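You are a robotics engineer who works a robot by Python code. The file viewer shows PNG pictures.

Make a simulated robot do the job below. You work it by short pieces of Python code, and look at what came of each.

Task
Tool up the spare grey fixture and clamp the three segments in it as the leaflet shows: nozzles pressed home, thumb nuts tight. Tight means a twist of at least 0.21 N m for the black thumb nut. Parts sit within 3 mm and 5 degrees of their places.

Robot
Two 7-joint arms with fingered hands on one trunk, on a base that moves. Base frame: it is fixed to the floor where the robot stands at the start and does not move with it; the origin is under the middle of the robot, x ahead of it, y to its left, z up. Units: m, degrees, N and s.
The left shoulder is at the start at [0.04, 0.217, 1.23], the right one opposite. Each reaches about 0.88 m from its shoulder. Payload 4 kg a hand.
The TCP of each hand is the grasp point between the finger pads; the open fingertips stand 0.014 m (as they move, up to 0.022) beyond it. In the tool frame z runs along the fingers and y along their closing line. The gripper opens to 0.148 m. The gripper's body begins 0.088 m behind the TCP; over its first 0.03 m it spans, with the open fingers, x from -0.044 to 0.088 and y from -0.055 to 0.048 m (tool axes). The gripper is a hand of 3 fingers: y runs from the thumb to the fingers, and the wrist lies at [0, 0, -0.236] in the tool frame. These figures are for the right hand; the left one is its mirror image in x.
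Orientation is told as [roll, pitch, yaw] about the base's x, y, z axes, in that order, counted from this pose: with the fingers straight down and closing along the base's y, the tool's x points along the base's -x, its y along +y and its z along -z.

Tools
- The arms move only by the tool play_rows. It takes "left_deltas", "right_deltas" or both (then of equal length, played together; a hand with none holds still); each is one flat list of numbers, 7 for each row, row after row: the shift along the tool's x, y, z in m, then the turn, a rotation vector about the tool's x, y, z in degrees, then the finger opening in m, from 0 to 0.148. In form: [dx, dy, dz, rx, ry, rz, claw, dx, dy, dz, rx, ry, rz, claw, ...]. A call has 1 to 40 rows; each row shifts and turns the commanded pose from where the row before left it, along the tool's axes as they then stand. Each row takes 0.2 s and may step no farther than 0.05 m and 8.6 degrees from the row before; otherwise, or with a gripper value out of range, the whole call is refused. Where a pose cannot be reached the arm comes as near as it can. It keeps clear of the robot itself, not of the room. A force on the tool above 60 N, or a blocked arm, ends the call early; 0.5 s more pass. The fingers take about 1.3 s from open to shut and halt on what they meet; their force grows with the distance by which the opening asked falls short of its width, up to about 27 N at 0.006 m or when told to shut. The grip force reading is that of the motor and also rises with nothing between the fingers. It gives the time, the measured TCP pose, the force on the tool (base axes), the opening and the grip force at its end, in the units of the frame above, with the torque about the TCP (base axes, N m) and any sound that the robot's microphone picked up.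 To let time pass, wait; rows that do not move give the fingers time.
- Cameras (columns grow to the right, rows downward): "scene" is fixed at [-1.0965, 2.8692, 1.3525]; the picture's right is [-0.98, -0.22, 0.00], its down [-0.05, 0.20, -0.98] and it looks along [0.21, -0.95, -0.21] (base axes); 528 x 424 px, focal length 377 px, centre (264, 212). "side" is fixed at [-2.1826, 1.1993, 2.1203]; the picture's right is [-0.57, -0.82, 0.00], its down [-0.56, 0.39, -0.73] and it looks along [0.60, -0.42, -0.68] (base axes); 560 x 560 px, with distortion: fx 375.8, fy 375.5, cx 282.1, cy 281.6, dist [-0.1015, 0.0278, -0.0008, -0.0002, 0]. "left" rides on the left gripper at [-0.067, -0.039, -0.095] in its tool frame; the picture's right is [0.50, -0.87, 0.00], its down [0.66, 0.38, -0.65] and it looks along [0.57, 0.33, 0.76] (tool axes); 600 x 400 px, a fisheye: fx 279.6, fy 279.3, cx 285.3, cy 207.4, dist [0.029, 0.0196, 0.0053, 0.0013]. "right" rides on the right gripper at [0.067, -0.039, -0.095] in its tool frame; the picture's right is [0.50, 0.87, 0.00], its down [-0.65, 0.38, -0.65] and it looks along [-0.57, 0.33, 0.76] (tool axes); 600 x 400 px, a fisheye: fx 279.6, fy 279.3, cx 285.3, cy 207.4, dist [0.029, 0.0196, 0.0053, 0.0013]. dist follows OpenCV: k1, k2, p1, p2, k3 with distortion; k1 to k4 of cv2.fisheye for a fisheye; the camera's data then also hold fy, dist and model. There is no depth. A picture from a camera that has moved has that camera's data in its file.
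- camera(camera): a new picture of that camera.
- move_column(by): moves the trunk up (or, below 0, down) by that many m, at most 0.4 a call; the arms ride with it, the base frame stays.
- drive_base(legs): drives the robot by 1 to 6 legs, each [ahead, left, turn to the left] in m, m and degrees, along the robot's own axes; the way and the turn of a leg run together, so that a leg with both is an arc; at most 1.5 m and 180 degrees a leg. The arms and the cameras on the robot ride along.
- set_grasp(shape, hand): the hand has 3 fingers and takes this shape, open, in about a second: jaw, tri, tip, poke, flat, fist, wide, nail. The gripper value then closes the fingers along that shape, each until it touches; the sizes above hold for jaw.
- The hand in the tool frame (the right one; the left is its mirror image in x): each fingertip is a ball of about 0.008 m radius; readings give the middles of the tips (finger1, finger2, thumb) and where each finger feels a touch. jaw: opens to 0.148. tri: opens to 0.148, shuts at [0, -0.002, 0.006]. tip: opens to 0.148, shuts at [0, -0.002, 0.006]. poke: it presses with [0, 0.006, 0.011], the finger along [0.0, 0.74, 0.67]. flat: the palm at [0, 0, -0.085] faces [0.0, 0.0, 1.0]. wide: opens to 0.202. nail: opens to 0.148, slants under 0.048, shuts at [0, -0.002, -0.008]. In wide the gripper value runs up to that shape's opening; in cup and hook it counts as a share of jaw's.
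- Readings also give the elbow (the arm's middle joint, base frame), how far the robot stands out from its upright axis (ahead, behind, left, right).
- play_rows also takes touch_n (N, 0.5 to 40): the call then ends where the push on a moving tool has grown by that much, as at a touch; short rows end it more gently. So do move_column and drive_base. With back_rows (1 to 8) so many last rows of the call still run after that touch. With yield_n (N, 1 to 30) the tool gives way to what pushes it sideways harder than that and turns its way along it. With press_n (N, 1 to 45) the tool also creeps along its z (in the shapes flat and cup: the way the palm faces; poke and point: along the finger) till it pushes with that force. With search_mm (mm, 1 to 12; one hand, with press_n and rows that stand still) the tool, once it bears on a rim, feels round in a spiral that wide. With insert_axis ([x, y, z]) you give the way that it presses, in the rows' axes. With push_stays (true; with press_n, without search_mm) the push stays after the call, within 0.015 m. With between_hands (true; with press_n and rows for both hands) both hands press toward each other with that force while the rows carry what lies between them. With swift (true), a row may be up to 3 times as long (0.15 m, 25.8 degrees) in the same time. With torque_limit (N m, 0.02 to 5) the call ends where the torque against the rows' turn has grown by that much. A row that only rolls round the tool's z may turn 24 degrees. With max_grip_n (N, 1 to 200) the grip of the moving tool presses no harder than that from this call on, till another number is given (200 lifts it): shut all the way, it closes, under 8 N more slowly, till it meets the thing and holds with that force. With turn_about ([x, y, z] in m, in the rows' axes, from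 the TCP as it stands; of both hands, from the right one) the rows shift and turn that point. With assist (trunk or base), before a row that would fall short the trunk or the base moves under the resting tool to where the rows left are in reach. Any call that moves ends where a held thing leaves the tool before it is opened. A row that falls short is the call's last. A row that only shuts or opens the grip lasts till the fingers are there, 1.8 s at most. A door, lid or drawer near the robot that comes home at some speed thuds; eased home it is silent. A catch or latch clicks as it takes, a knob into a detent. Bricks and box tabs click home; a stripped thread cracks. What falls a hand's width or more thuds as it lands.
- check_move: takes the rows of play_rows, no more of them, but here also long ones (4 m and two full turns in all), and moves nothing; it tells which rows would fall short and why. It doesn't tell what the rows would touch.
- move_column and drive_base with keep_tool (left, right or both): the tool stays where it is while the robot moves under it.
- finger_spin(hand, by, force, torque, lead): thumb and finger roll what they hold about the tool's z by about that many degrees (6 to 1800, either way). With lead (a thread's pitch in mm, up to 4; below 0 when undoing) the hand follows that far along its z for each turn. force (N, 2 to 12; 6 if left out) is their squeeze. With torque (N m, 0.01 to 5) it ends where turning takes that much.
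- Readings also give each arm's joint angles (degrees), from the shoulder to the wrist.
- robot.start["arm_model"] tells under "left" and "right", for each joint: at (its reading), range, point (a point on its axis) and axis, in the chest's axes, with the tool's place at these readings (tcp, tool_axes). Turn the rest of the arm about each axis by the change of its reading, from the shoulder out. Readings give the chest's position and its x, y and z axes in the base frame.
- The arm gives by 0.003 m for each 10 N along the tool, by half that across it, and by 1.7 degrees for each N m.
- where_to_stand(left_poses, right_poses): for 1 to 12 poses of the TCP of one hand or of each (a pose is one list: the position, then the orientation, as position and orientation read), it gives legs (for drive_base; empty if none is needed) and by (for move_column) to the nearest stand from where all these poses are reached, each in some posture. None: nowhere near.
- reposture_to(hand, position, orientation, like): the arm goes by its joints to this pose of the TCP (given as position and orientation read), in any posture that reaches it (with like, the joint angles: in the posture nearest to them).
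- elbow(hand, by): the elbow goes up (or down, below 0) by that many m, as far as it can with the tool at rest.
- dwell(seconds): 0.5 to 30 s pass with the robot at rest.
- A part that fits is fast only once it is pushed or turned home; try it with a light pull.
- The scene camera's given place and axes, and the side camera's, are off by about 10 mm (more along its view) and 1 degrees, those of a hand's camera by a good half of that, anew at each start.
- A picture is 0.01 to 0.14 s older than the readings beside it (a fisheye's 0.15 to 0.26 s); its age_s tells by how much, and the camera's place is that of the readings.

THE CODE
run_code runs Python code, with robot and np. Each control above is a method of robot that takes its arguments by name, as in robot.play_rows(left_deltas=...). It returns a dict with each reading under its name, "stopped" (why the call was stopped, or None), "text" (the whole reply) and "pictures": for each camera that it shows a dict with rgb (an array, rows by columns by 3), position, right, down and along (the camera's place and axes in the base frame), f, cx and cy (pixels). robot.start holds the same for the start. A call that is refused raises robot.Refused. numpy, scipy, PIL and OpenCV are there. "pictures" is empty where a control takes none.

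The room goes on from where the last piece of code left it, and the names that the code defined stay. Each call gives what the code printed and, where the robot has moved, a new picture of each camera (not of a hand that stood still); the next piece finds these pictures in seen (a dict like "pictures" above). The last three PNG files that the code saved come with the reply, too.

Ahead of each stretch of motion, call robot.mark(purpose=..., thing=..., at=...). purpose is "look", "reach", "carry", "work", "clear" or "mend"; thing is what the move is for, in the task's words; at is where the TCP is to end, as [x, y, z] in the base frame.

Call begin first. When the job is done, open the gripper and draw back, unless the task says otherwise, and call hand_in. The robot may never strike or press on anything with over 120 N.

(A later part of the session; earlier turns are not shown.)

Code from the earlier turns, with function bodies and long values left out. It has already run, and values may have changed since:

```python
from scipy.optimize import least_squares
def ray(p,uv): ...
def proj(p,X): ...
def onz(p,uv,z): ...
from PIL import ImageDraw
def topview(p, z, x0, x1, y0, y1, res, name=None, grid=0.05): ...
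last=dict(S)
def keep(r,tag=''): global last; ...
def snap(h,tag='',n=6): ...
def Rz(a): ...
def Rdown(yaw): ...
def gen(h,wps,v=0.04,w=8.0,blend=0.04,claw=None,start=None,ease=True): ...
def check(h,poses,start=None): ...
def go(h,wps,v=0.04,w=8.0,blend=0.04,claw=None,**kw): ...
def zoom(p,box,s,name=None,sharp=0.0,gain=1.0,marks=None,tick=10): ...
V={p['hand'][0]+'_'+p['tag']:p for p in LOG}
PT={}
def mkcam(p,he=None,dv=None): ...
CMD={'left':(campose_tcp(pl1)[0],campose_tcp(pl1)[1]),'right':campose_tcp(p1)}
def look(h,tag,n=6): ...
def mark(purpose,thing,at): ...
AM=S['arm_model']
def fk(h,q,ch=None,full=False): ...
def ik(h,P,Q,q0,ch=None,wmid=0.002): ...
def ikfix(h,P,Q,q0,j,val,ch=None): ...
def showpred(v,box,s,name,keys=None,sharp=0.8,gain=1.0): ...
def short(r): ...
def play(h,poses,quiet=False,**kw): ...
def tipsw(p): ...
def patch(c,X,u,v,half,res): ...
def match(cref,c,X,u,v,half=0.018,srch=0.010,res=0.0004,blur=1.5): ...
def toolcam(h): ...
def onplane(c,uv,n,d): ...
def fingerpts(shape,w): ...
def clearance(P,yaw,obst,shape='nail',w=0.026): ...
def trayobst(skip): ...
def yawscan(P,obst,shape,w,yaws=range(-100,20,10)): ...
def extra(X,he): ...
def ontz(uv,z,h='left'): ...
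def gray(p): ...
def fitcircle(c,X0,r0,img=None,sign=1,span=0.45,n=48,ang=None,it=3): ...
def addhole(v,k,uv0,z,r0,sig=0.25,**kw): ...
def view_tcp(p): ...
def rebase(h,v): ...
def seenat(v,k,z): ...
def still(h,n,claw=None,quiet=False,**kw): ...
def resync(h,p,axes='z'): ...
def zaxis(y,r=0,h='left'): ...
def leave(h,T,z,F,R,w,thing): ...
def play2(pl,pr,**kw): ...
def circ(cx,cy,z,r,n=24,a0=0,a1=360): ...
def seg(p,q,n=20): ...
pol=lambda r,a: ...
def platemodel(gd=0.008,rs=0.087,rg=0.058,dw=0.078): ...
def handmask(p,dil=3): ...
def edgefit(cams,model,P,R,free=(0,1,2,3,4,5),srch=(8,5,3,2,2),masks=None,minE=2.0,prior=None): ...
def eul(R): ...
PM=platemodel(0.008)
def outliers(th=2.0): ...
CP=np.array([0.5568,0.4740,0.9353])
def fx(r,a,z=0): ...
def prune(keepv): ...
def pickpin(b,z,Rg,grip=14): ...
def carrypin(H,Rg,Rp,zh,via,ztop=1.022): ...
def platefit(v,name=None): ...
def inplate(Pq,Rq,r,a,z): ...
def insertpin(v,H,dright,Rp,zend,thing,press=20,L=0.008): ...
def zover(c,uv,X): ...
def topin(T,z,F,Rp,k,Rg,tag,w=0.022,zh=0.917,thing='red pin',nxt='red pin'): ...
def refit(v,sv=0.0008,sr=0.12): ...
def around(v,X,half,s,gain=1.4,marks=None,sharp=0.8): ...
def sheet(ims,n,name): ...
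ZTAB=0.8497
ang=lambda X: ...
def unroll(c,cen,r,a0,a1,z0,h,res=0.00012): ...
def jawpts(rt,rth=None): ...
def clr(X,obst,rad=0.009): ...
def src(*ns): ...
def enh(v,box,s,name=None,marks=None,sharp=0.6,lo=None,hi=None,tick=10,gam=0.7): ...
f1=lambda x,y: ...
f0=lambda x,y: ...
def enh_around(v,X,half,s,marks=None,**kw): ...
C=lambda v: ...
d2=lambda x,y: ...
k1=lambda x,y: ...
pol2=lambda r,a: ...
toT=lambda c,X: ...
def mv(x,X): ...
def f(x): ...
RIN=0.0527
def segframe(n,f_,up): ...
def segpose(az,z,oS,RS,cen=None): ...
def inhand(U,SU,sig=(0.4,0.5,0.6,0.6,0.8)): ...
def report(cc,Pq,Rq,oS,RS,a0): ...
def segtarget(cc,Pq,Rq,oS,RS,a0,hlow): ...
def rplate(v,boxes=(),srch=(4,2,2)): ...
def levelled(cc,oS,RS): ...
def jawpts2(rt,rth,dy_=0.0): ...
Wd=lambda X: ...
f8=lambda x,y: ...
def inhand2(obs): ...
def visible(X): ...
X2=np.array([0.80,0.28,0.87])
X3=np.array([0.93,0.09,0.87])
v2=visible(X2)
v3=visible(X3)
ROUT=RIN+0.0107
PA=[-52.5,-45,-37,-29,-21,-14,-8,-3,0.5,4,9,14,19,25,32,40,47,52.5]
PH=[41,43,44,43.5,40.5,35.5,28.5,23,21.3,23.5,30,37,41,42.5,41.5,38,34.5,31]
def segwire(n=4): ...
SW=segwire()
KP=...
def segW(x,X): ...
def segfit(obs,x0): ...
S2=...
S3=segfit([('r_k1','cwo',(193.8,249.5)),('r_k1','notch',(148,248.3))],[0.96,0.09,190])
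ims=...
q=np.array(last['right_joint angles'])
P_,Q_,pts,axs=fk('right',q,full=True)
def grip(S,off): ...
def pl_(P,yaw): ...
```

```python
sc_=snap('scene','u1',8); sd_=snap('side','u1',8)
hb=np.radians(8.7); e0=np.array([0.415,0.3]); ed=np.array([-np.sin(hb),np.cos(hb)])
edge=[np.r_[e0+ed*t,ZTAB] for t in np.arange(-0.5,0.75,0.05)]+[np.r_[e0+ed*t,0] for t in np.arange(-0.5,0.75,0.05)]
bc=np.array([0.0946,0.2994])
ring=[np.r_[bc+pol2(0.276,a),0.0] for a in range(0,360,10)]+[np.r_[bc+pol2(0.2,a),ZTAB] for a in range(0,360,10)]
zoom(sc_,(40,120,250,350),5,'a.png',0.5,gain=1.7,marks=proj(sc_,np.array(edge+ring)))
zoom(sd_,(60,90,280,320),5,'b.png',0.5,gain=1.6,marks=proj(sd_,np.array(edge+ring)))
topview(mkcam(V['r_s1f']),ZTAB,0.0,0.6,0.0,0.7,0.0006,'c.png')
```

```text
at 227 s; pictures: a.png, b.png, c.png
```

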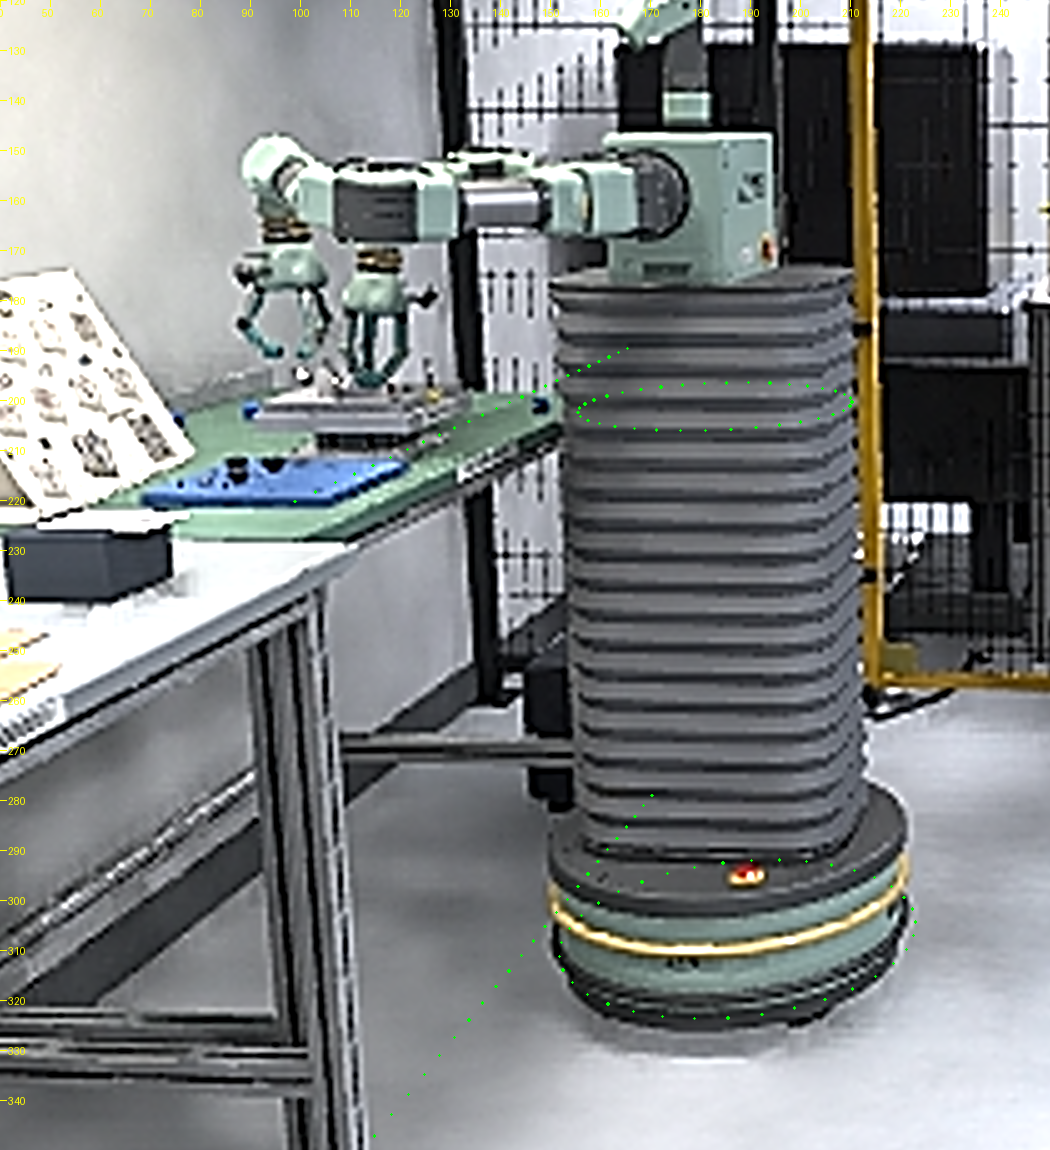

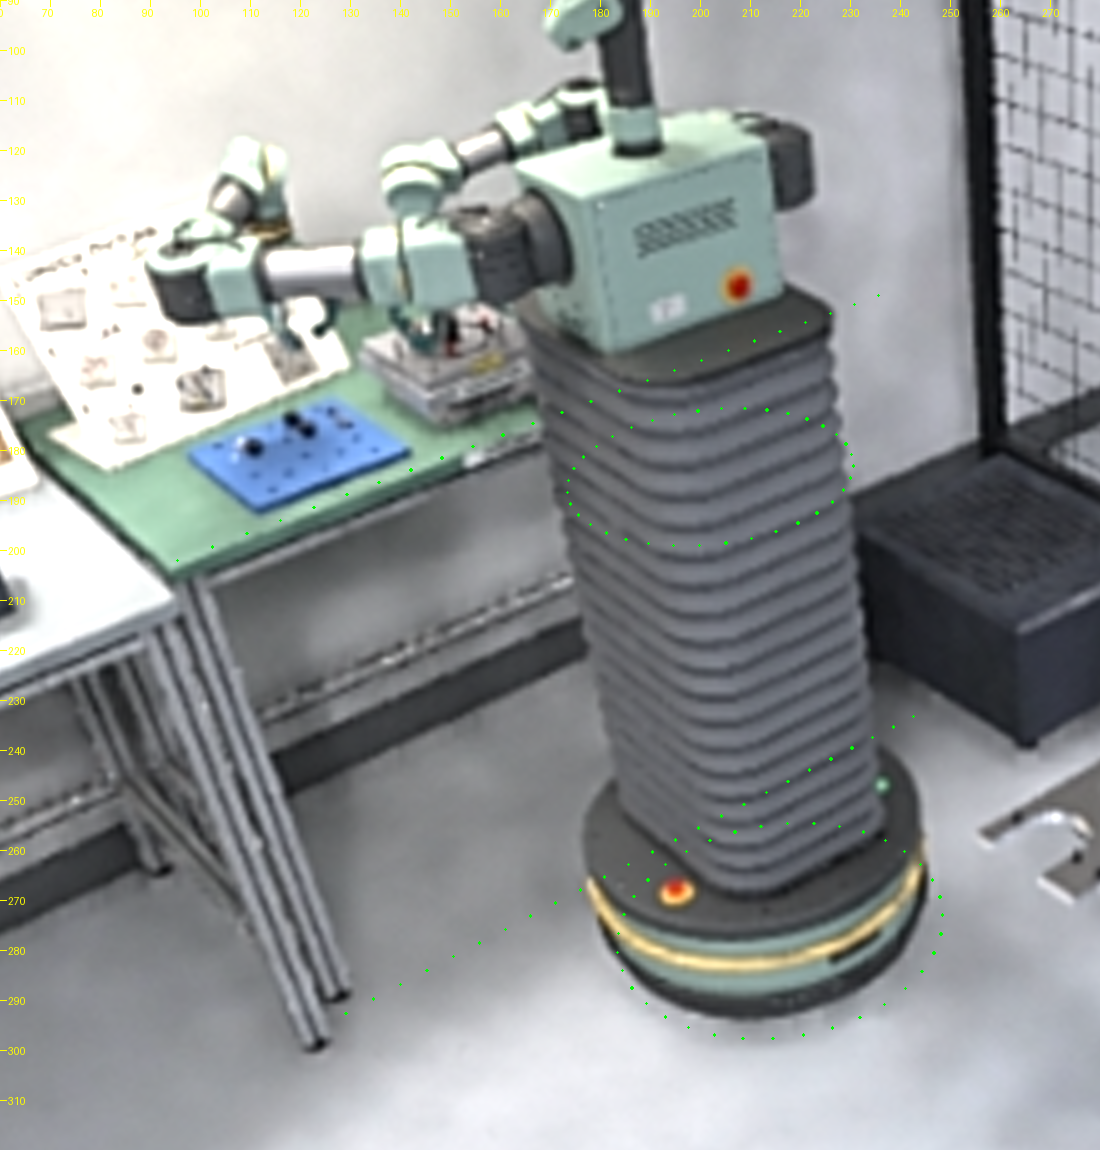

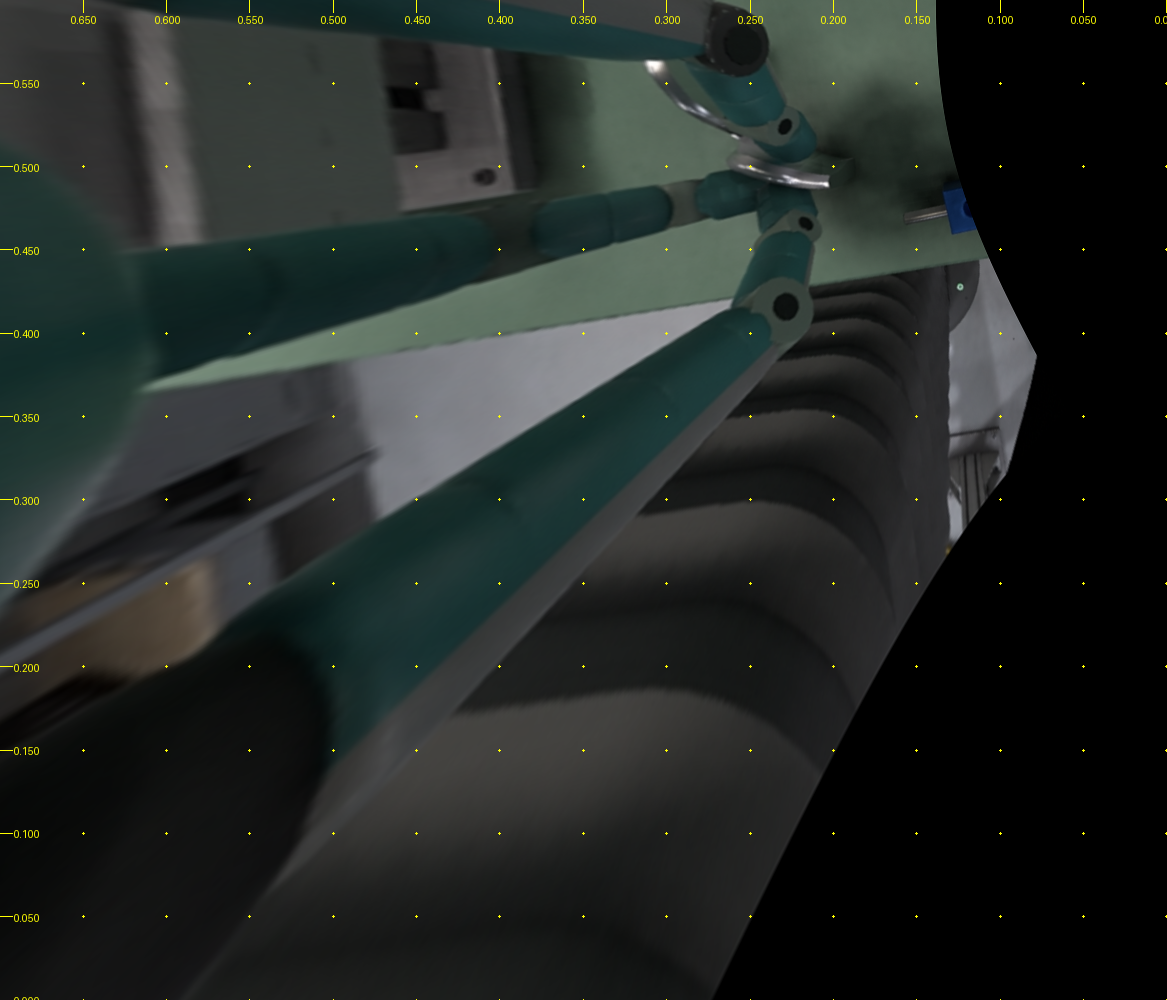

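```python
ims=[]
for v in('r_s1c','r_s1b','l_w6','r_s1k','l_r3a','l_r2b'):
    im=zoom(V[v],(0,0,600,400),1.2,None,0.5,gain=1.5,tick=50); ImageDraw.Draw(im).text((30,30),v); ims.append(im)
sheet(ims,2,'a.png')
```

```text
at 227 s; pictures: a.png
```

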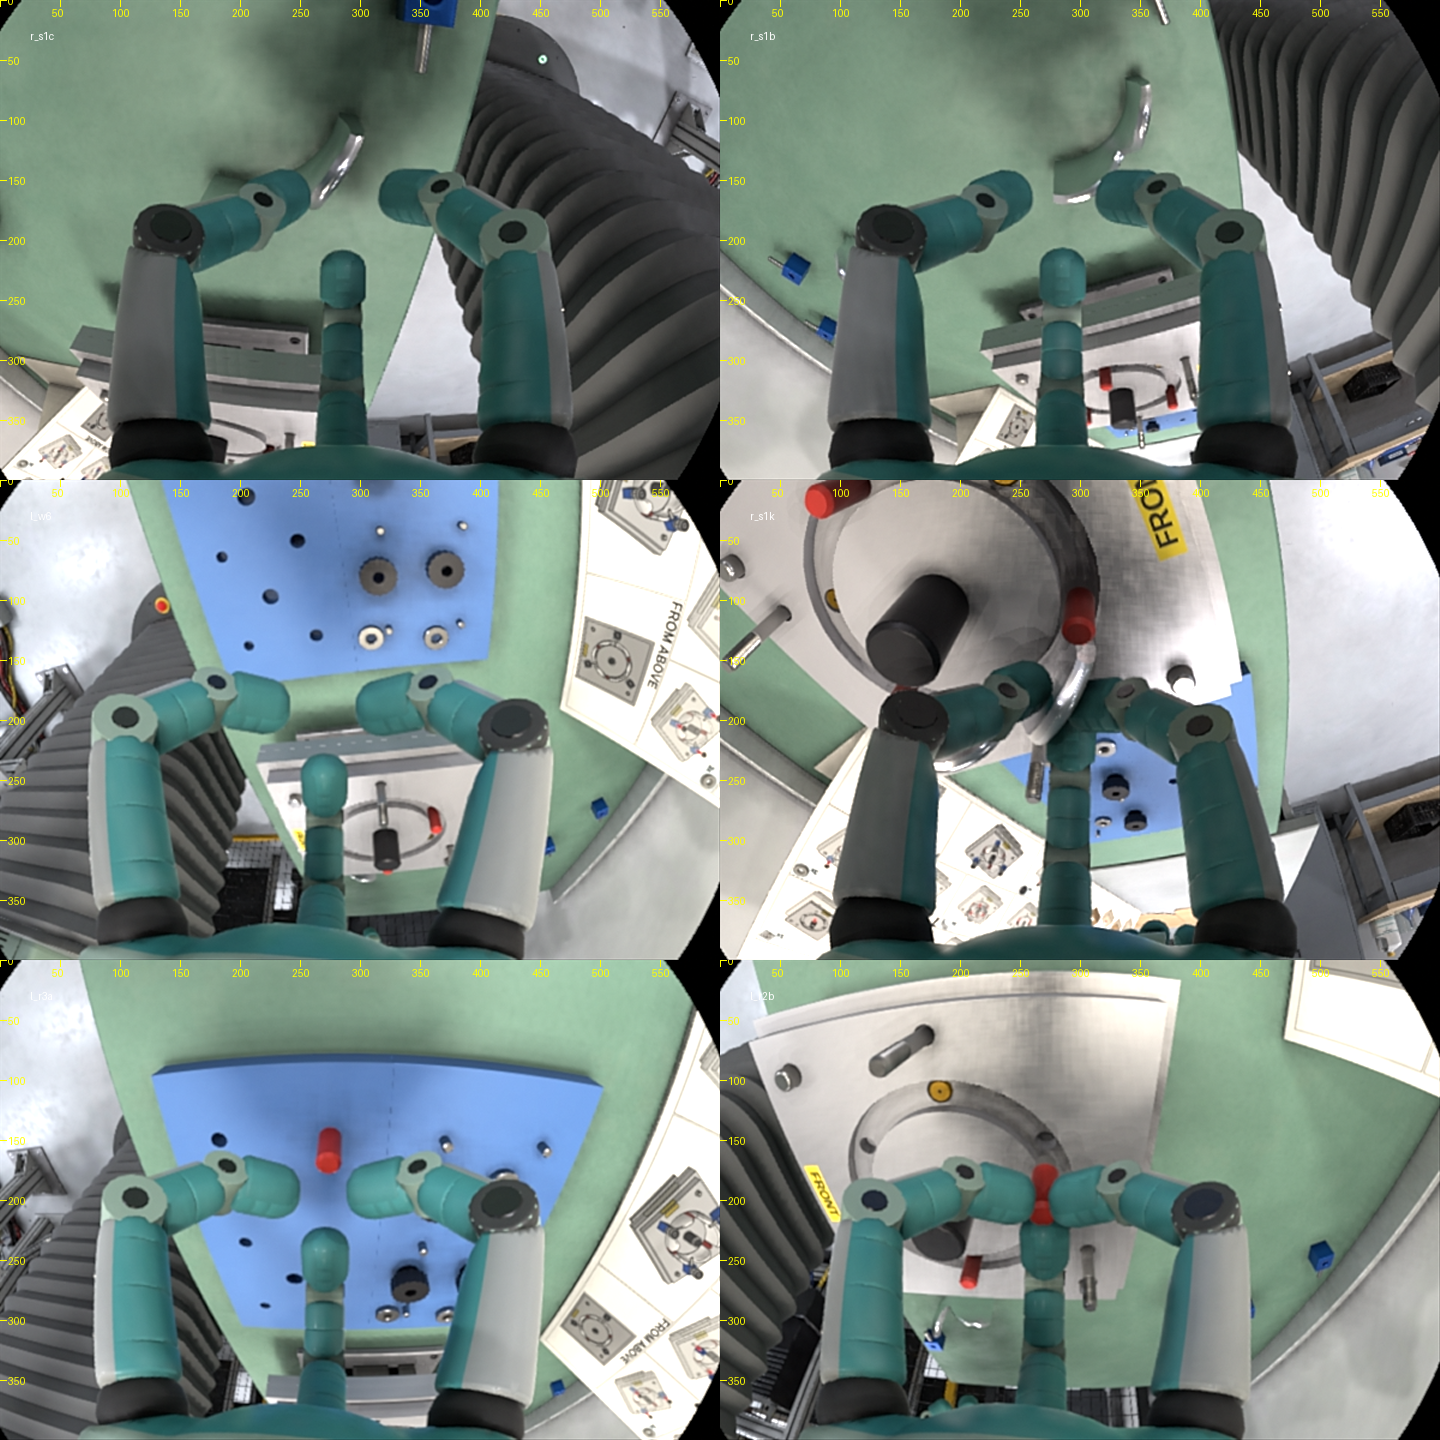

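```python
sil=[('r_s1c',(465,325)),('r_s1c',(640,165)),('r_s1b',(1345-720,278)),('r_s1b',(1280-720,202)),('l_w6',(246,790-480)),('l_w6',(232,862-480)),('l_w6',(75,715-480)),('l_r3a',(222,1355-960)),('l_r3a',(85,1190-960)),('l_r2b',(833-720,1240-960))]
hd=np.radians(8.0); Rb=np.array([[np.cos(hd),-np.sin(hd)],[np.sin(hd),np.cos(hd)]])
rows=[]
for v,uv in sil:
    c=C(v); d=ray(c,np.array(uv)/1.2)[:2]; d/=np.linalg.norm(d); n=np.array([-d[1],d[0]]); s_=(c['position'][:2]-bc)@n
    if s_<0: n=-n; s_=-s_
    nb=Rb.T@n; print(v,'normal az %.0f support %.3f'%(np.degrees(np.arctan2(nb[1],nb[0])),s_)); rows.append((nb,s_))
so=least_squares(lambda x:[x[0]*abs(n[0])+x[1]*abs(n[1])+x[2]+x[3]*n[0]-s_ for n,s_ in rows]+[x[3]*0.05],[0.11,0.07,0.08,0]); print(so.x,np.round(so.fun,3))
```

```text
r_s1c normal az 31 support 0.223
r_s1c normal az -103 support 0.131
r_s1b normal az 33 support 0.221
r_s1b normal az 32 support 0.229
l_w6 normal az -28 support 0.226
l_w6 normal az -27 support 0.231
l_w6 normal az 115 support 0.181
l_r3a normal az -20 support 0.224
l_r3a normal az 124 support 0.208
l_r2b normal az -45 support 0.219
[ 0.2792  0.1533 -0.0822 -0.0107] [ 0.003  0.001  0.006 -0.002  0.001 -0.004 -0.001 -0.001  0.    -0.003 -0.001]
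at 227 s; pictures: none, as the robot has not moved
```

```python
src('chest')
en=np.array([np.cos(hb),np.sin(hb)])
def stand(u,v,th): return e0+en*u+ed*v, 8.7+th
def chestat(b,hd,z=1.226): return np.r_[b+pol2(0.0035,hd),z],Rz(hd)
def solve_seq(h,poses,ch,q0):
    q=np.array(q0,float)
    for nm,P,Q in poses:
        best=None
        for j7 in(q[6],-100,0,100):
            qq=q.copy(); qq[6]=j7; x,e=ik(h,np.array(P),Q,qq,ch)
            if best is None or e<best[1]-0.5: best=(x,e)
            if e<0.5: break
        q=best[0]; el=fk(h,q,ch,full=True)[2][3]; print('%-6s'%nm,np.round(q).astype(int),'err %.1f'%best[1],'elbow',np.round(el,2))
OFF=30
def gp(S): P,y=grip(S,OFF); return P,Rdown(y)
def pp(az): return np.r_[CP[:2]+pol2(0.0595,az+OFF),0.964],Rdown(az+OFF-90)
poses=[('S2',*gp(S2)),('st3',*pp(219.1)),('S3',*gp(S3)),('st2',*pp(339.1)),('nz3',[0.947,0.388,0.862],Rdown(120)),('nz2',[0.898,0.275,0.862],Rdown(120)),('wa3',[0.567,0.812,0.866],Rdown(120)),('nu3',[0.525,0.803,0.875],Rdown(120)),('nz1',[0.483,0.12,0.862],Rdown(60))]
for u,v,th in((-0.245,0.0,60),(-0.26,0.02,50)):
    b,hd_=stand(u,v,th); print(b,hd_); solve_seq('right',poses,chestat(b,hd_),[60,40,-100,80,-120,90,60])
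```

```text
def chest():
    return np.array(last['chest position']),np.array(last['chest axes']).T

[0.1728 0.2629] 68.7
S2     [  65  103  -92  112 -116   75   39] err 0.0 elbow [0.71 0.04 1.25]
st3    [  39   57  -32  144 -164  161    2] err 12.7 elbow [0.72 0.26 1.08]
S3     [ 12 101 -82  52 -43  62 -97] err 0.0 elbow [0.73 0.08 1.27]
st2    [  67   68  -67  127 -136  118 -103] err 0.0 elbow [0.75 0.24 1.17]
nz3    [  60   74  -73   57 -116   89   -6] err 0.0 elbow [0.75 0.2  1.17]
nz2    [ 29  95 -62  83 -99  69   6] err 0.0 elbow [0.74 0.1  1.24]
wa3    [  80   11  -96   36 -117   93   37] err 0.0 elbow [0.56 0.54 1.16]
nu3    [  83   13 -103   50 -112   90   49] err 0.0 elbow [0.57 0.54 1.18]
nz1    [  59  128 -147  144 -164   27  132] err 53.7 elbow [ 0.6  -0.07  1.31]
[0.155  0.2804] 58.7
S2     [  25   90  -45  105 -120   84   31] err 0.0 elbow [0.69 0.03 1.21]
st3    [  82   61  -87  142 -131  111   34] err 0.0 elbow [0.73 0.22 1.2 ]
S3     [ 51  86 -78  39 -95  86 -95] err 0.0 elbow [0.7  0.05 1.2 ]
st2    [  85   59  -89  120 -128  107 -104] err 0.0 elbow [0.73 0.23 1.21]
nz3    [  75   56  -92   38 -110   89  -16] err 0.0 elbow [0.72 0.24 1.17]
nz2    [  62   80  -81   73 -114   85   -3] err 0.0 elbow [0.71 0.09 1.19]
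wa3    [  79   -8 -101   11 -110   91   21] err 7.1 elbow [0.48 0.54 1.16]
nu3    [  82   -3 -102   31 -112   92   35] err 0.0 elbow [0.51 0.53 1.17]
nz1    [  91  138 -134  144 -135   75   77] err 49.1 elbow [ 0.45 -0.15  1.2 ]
at 227 s; pictures: none, as the robot has not moved
```

```python
P,R=CMD['right']; out=np.r_[pol2(0.001,131),0]
mark('clear','segment',(P[0],P[1],1.02))
play('right',[(P+[0,0,0.0012],R,0.019),(P+out+[0,0,0.002],R,0.019),(P+out+[0,0,0.002],R,0.019)])
P=CMD['right'][0]
ps=[(P+[0,0,dz],R,0.019) for dz in(0.004,0.012,0.025)]
ps+=gen('right',[((P[0],P[1],1.03),R,0.019),((0.68,0.33,1.02),Rdown(95),0.032)],v=0.04,blend=[0.025],start=ps[-1][:2])
mark('reach','segment',(0.68,0.33,1.02))
play('right',ps)
pl=look('left','s1l')
enh('l_s1l',(270,240,390,345),9,'b.png')
bA,hA=stand(-0.25,-0.033,55); print(bA,hA)
def arcleg(b0,h0,b1,h1):
    # leg whose constant body velocity and turn rate end at b1,h1
    d=Rz(-h0)[:2,:2]@(np.array(b1)-np.array(b0)); th=np.radians(h1-h0)
    M=np.array([[np.sin(th),-(1-np.cos(th))],[1-np.cos(th),np.sin(th)]])/th
    return d,np.linalg.solve(M,d),h1-h0
print(arcleg(bc,8.0,bA,hA))
print([l for l in LOGTXT] if 'LOGTXT' in globals() else '')
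```

```text
t=227.7 right pos=[0.5145, 0.5206, 0.9651] ori=[1.0, -7.9, 41.3] F=[-0.6, -0.1, -0.6] T=[-0.02, -0.02, 0.04] w=0.0178 g=0.1 | stopped: None | J [91.3, -7.5, -95.8, 84.8, -123.3, 94.7, 121.1] 
   right_touch: [-, -, [-0.0008, -0.0099, 0.0062]] 
   right joints allow a turn about the tool's z of: [70.0, -300.0]
t=230.7 right pos=[0.6779, 0.33, 1.0217] ori=[0.1, -0.2, 95.3] F=[-0.8, 0.8, -0.5] T=[-0.03, -0.01, 0.01] w=0.0310 g=0.0 | stopped: None | J [101.7, 11.9, -105.1, 69.9, -104.9, 98.5, 27.9] 
   right joints allow a turn about the tool's z of: [150.0, -200.0]
 look s1l cam-cmd mm [0.07 0.79 0.5 ] deg [-0.29 -0.02  0.23] | read-cmd [1.4 1.7 1. ] [-0.22 -0.01  0.3 ]
[0.1729 0.2296] 63.7
(array([ 0.0678, -0.08  ]), array([ 0.0235, -0.1066]), 55.7)
at 231 s; pictures: scene, right, side, b.png
```

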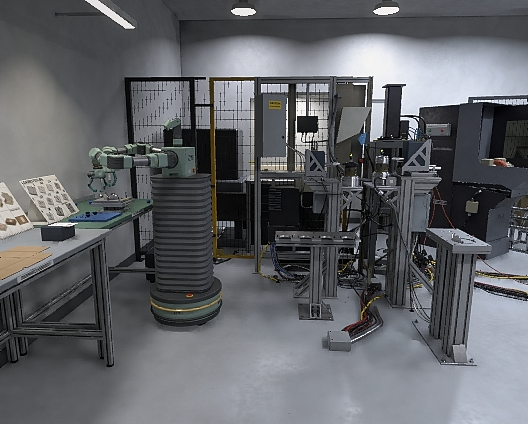

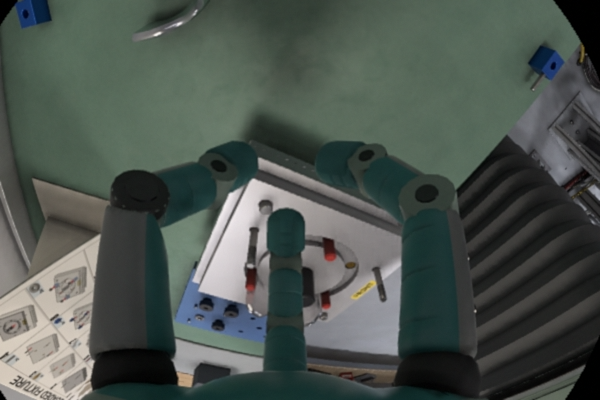

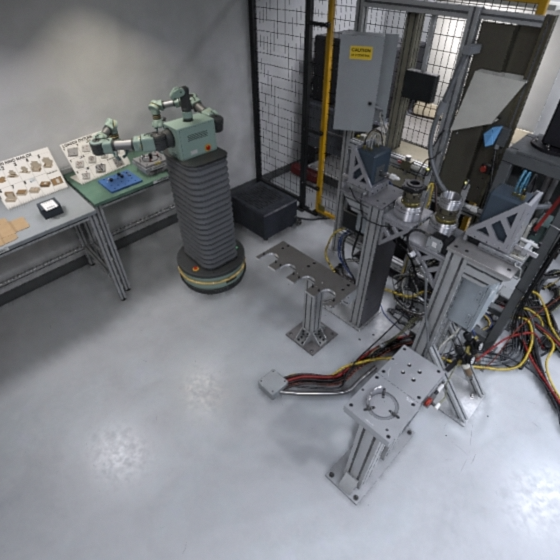

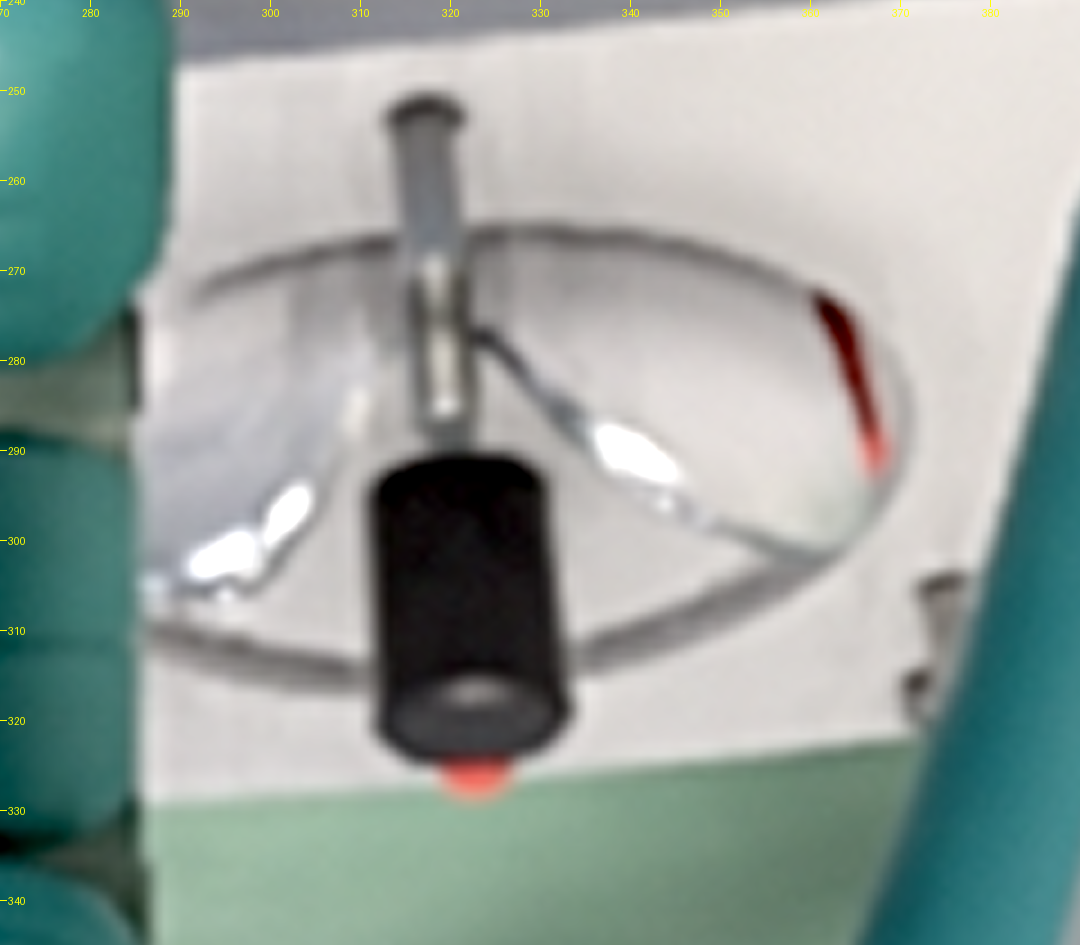

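```python
G2s,y2=grip(S2,OFF)
mark('reach','segment',G2s)
r=keep(robot.drive_base(legs=[[0.0235,-0.1066,55.7]],keep_tool='right')); print(r['text'])
```

```text
time_s: 238.9
left_position: [0.072, 0.7908, 1.0201]
left_orientation: [0.1, 0.0, 175.7]
left_wrist_force: [-0.5, 0.8, 0.7]
left_ft_torque: [-0.04, 0.02, 0.02]
left_gripper_width: 0.029
left_gripper_force: 0.0
left_shape: nail
left_fingertips: [[-0.0209, 0.0109, -0.0073], [0.0204, 0.0122, -0.008], [-0.0001, -0.0228, -0.008]]
left_joint angles: [89.4, 61.0, -82.8, 107.6, -128.4, 118.7, 28.9]
left_elbow: [-0.1863, 0.6775, 1.2234]
right_position: [0.6791, 0.3294, 1.0225]
right_orientation: [0.0, -0.3, 95.3]
right_wrist_force: [0.2, 0.1, -1.1]
right_ft_torque: [0.03, -0.01, 0.0]
right_gripper_width: 0.031
right_gripper_force: 0.1
right_shape: jaw
right_fingertips: [[0.0211, 0.0122, 0.0064], [-0.0204, 0.0124, 0.0054], [-0.0004, -0.0243, 0.0056]]
right_joint angles: [114.6, 86.4, -107.9, 130.4, -122.9, 114.8, 64.1]
right_elbow: [0.7298, 0.0533, 1.2381]
trunk travel left (down, up): [-0.395, 0.111]
robot x, y, heading: [0.1722, 0.2301, 63.5]
stands out: [0.53, 0.276, 0.591, 0.649]
chest position: [0.1745, 0.2328, 1.2242]
chest axes: [[0.4464, 0.8948, -0.0037], [-0.8948, 0.4464, 0.0005], [0.0021, 0.0031, 1.0]]
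at 239 s; pictures: scene, left, side
```

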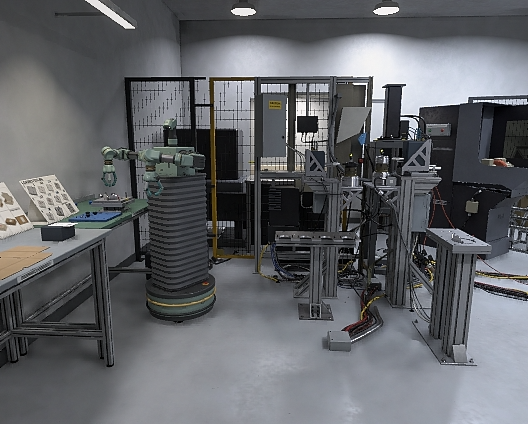

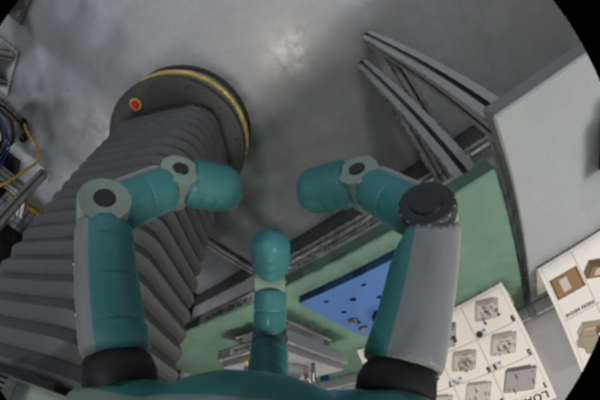

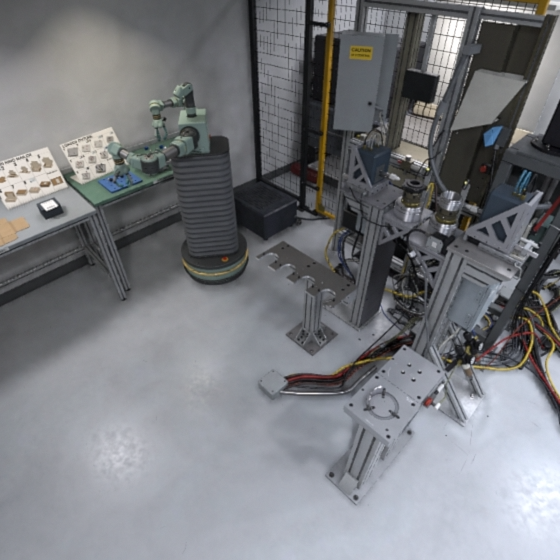

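```python
CMD['left']=(np.array(last['left_position']),Rdown(175.5))
CMD['right']=(CMD['right'][0]+[0.0005,-0.0003,0.0003],CMD['right'][1])
pb=look('right','s2a')
cc,Pq,Rq=rplate('r_s2a',srch=(5,3,2,2))
zoom(V['r_s2a'],(0,0,450,350),3.2,'a.png',0.5,gain=1.4,marks=proj(cc,np.r_[PM[0]@Rq.T+Pq,segW(S2,SW),[PT['nz2']]]))
G,yg=grip(S2,OFF); Rg=Rdown(yg)
ps=gen('right',[((G[0]-0.01,G[1],0.99),Rg),((G[0],G[1],0.922),Rg)],v=0.035,blend=[0.05],claw=0.032); _=check('right',ps)
```

```text
look s2a cam-cmd mm [-1.21 -0.02 -0.43] deg [ 0.26 -0.16  0.26] | read-cmd [-1.4 -0.3  2.2] [0.3  0.03 0.3 ]
plate [ 0.7 -0.6 -0.1] [0.   0.   8.99] (133, 178, 0.26)
every row is in reach
right fingertips at the last pose, as now bent (base frame): [[0.78, 0.257, 0.918], [0.767, 0.296, 0.918], [0.807, 0.289, 0.918]]
at 239 s; pictures: scene, side, a.png
```

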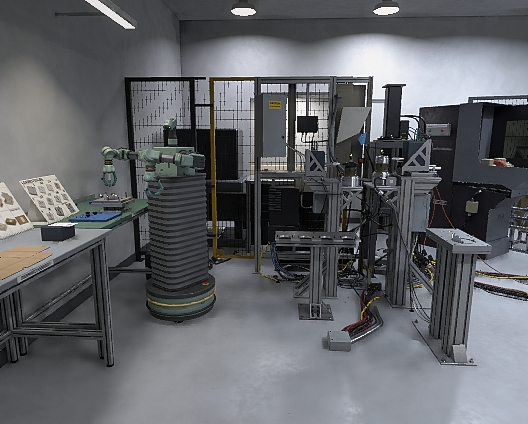

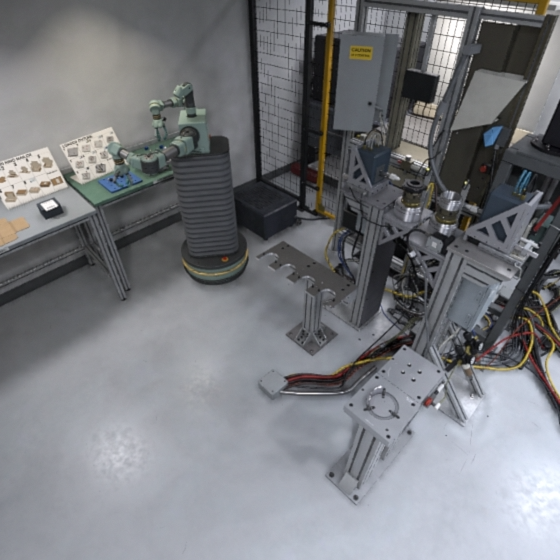

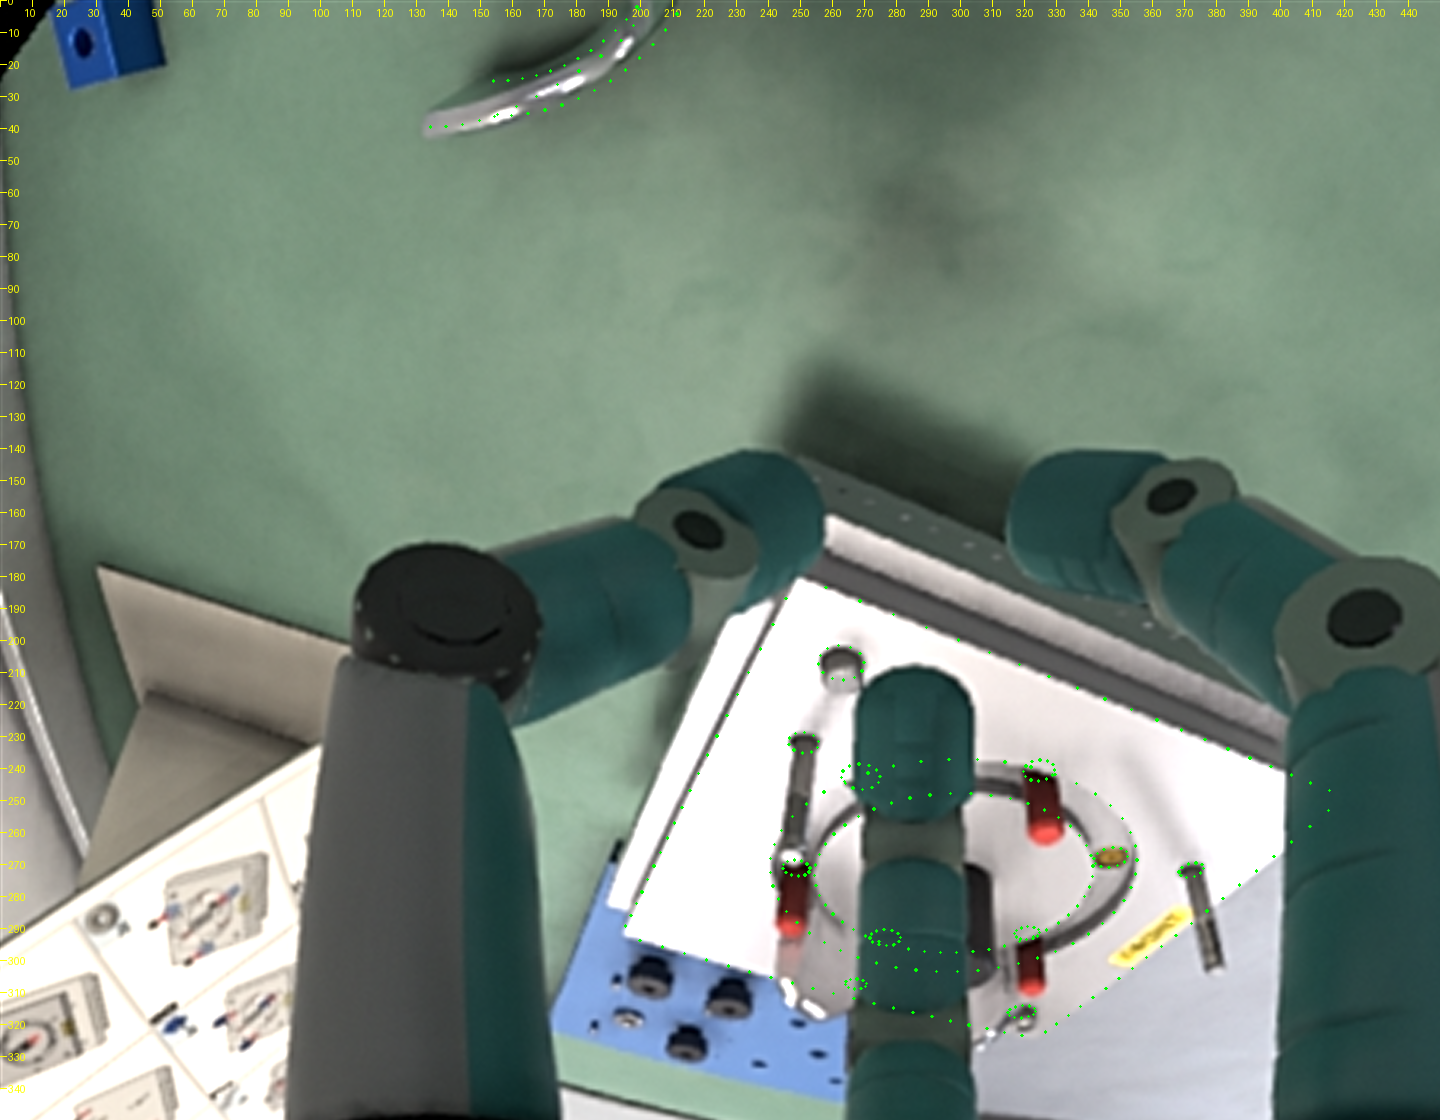

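```python
def fresh(h,tag):
    keep(robot.dwell(seconds=0.5)); return look(h,tag)
mark('reach','segment',G)
play('right',ps)
p=fresh('right','s2b'); c=mkcam(p)
enh('r_s2b',(160,80,320,190),9,'a.png',marks=proj(c,segW(S2,SW)))
```

```text
t=240.6 right pos=[0.7853, 0.2803, 0.9231] ori=[-0.2, -0.4, 109.6] F=[-0.3, -0.5, -0.6] T=[-0.03, 0.01, 0.03] w=0.0310 g=0.1 | stopped: None | J [103.2, 93.8, -114.5, 111.3, -123.6, 94.7, 33.4] 
   right joints allow a turn about the tool's z of: [140.0, -200.0]
 look s2b cam-cmd mm [-0.78  0.8  -0.52] deg [0.25 0.05 0.19] | read-cmd [-1.38  0.95  0.8 ] [0.41 0.04 0.18]
at 241 s; pictures: scene, right, side, a.png
```

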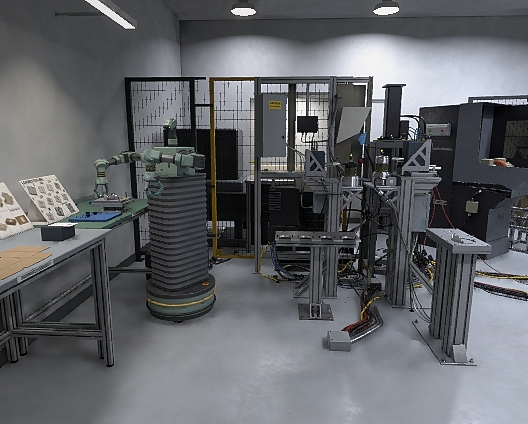

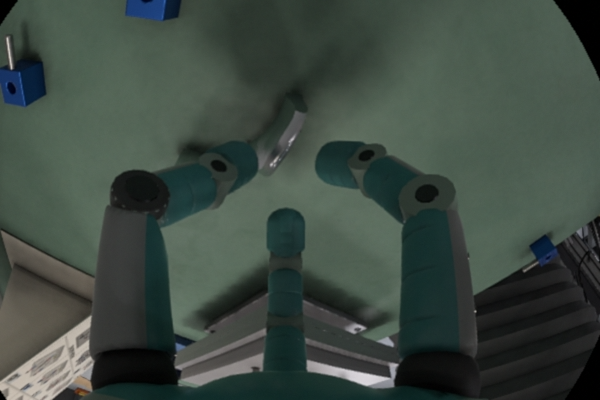

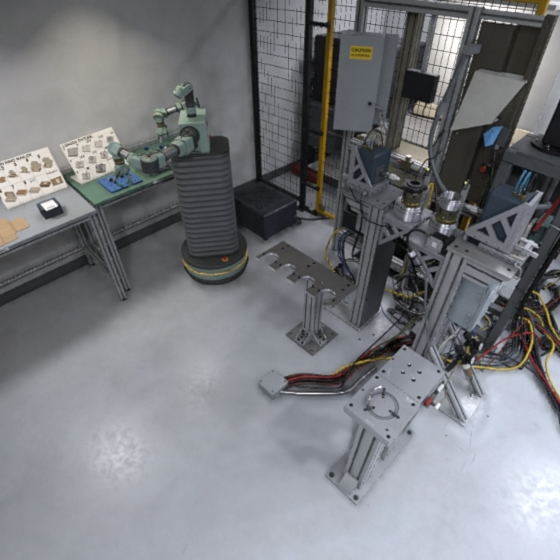

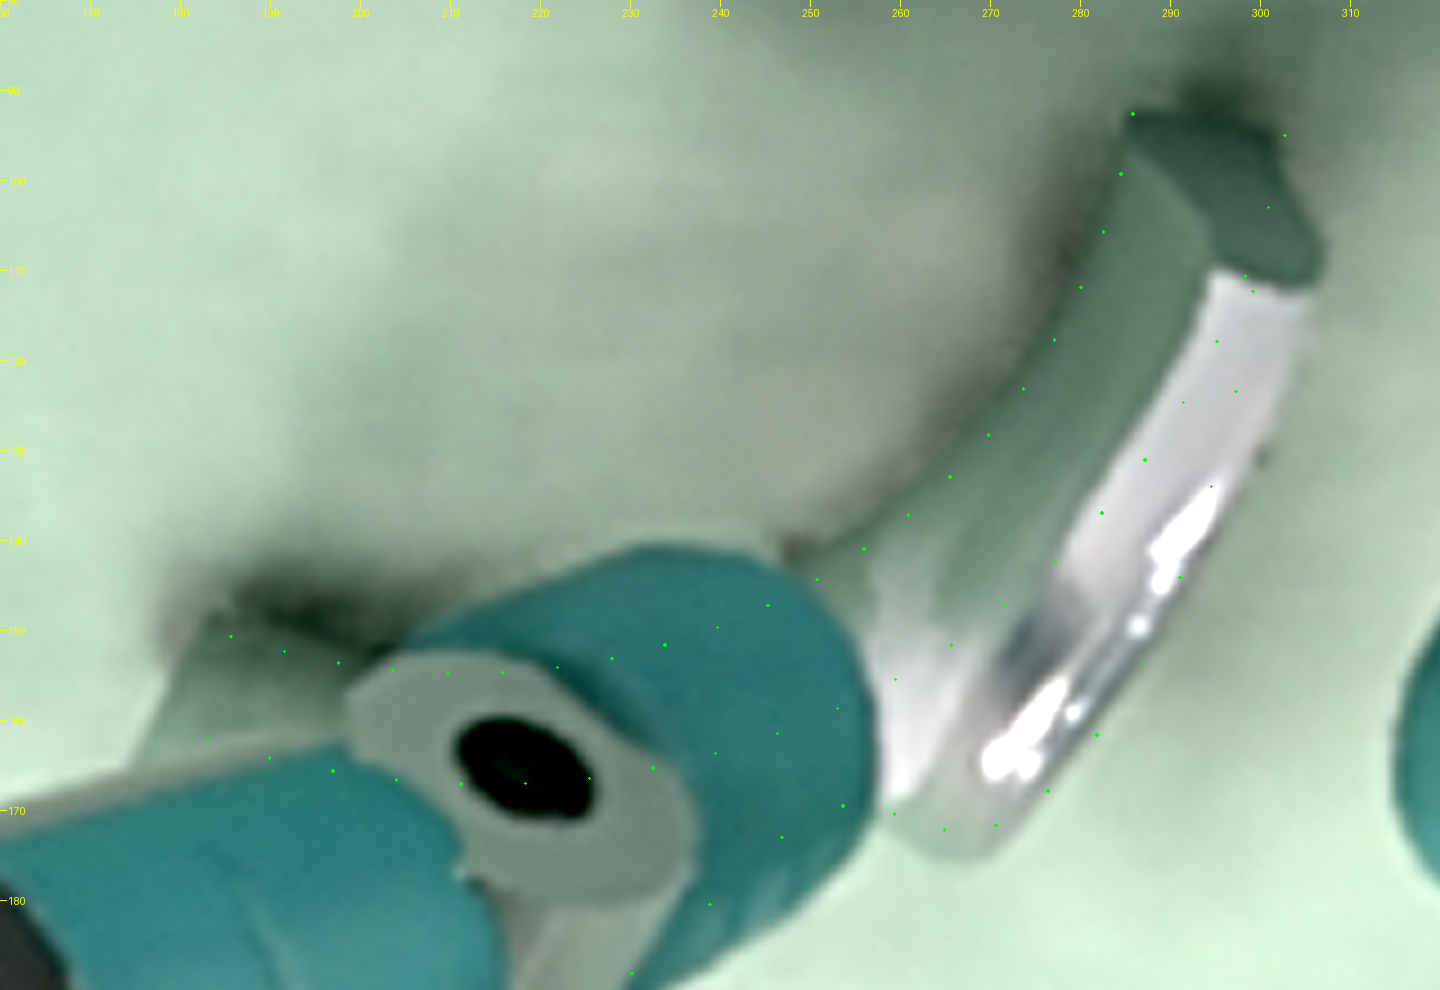

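```python
def hoverfit(v,nb,fb,mid=()):
    c=C(v); n=onz(c,nb,ZTAB); f_=onz(c,fb,ZTAB); print('chord',np.linalg.norm(n-f_))
    o,S=segframe(n,f_,np.array([0,0,1.])); x=np.r_[o[:2],np.degrees(np.arctan2(S[1,0],S[0,0]))%360]
    print(x,[round(float(np.linalg.norm(onz(c,m_,ZTAB)-o))*1000,1) for m_ in mid]); return x
S2=hoverfit('r_s2b',f1(1125,113),f1(205,620),[f1(890,500),f1(1000,385),f1(1070,275)])
def takeseg(S,v,tag):
    G=np.r_[S[:2]+pol2(0.0597,S[2]+OFF),ZTAB+0.0362]; Rg=Rdown(S[2]+OFF-90)
    T0=rebase('right',v)['T']; print(T0,G)
    mark('reach','segment',G)
    go('right',[((G[0],G[1],0.908),Rg),(G,Rg)],v=0.012,blend=[0.008],quiet=True)
    r=still('right',1,claw=0.0); print(r['right_fingertips'])
    look('right',tag+'c')
    assert 0.009<r['right_gripper_width']<0.02
    mark('carry','segment',G+[0,0,0.022])
    play('right',[(G+[0,0,dz],Rg,0.0) for dz in(0.002,0.006,0.012,0.018,0.022)])
    fresh('right',tag+'d')
    a=enh('r_'+tag+'c',(150,100,330,260),5.5,None); b=enh('r_'+tag+'d',(150,100,330,260),5.5,None); sheet([a,b],1,'a.png')
    return G,Rg
G,Rg=takeseg(S2,'r_s2b','s2')
```

```text
chord 0.08408467983427148
[  0.8438   0.299  168.0269] [51.8, 52.0, 52.3]
[0.7861 0.28   0.9221] [0.787  0.2805 0.8859]
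t=244.8 right pos=[0.7839, 0.2807, 0.8872] ori=[0.2, -0.2, 108.3] F=[-1.1, 0.8, 0.0] T=[0.01, 0.04, -0.02] w=0.0119 g=26.5 | stopped: None | J [99.0, 91.7, -118.0, 109.4, -121.5, 85.4, 39.2] 
   right_mean force: [0.22, 0.07, 0.48] 
   right_touch: [-, -, [-0.0002, -0.0093, 0.0065]] 
   right joints allow a turn about the tool's z of: [130.0, -210.0]
[[0.0008, 0.0072, 0.0008], [-0.0051, 0.0071, 0.0027], [0.0009, -0.0138, 0.0067]]
 look s2c cam-cmd mm [-0.41  1.4  -0.48] deg [0.24 0.21 0.25] | read-cmd [-3.12  0.22  1.3 ] [0.13 0.25 0.27]
t=246.4 right pos=[0.7861, 0.2808, 0.9097] ori=[0.1, -0.1, 108.3] F=[0.5, 0.3, -2.5] T=[-0.08, 0.03, 0.0] w=0.0119 g=26.9 | stopped: None | J [100.5, 92.8, -114.7, 110.3, -122.6, 91.4, 36.3] 
   right_touch: [-, -, [0.0002, -0.0093, 0.0059]] 
   right joints allow a turn about the tool's z of: [130.0, -210.0]
 look s2d cam-cmd mm [-0.76  0.93  0.18] deg [ 0.53 -0.1   0.22] | read-cmd [-1.32  0.82  2.3 ] [ 0.47 -0.16  0.17]
at 247 s; pictures: scene, right, side, a.png
```

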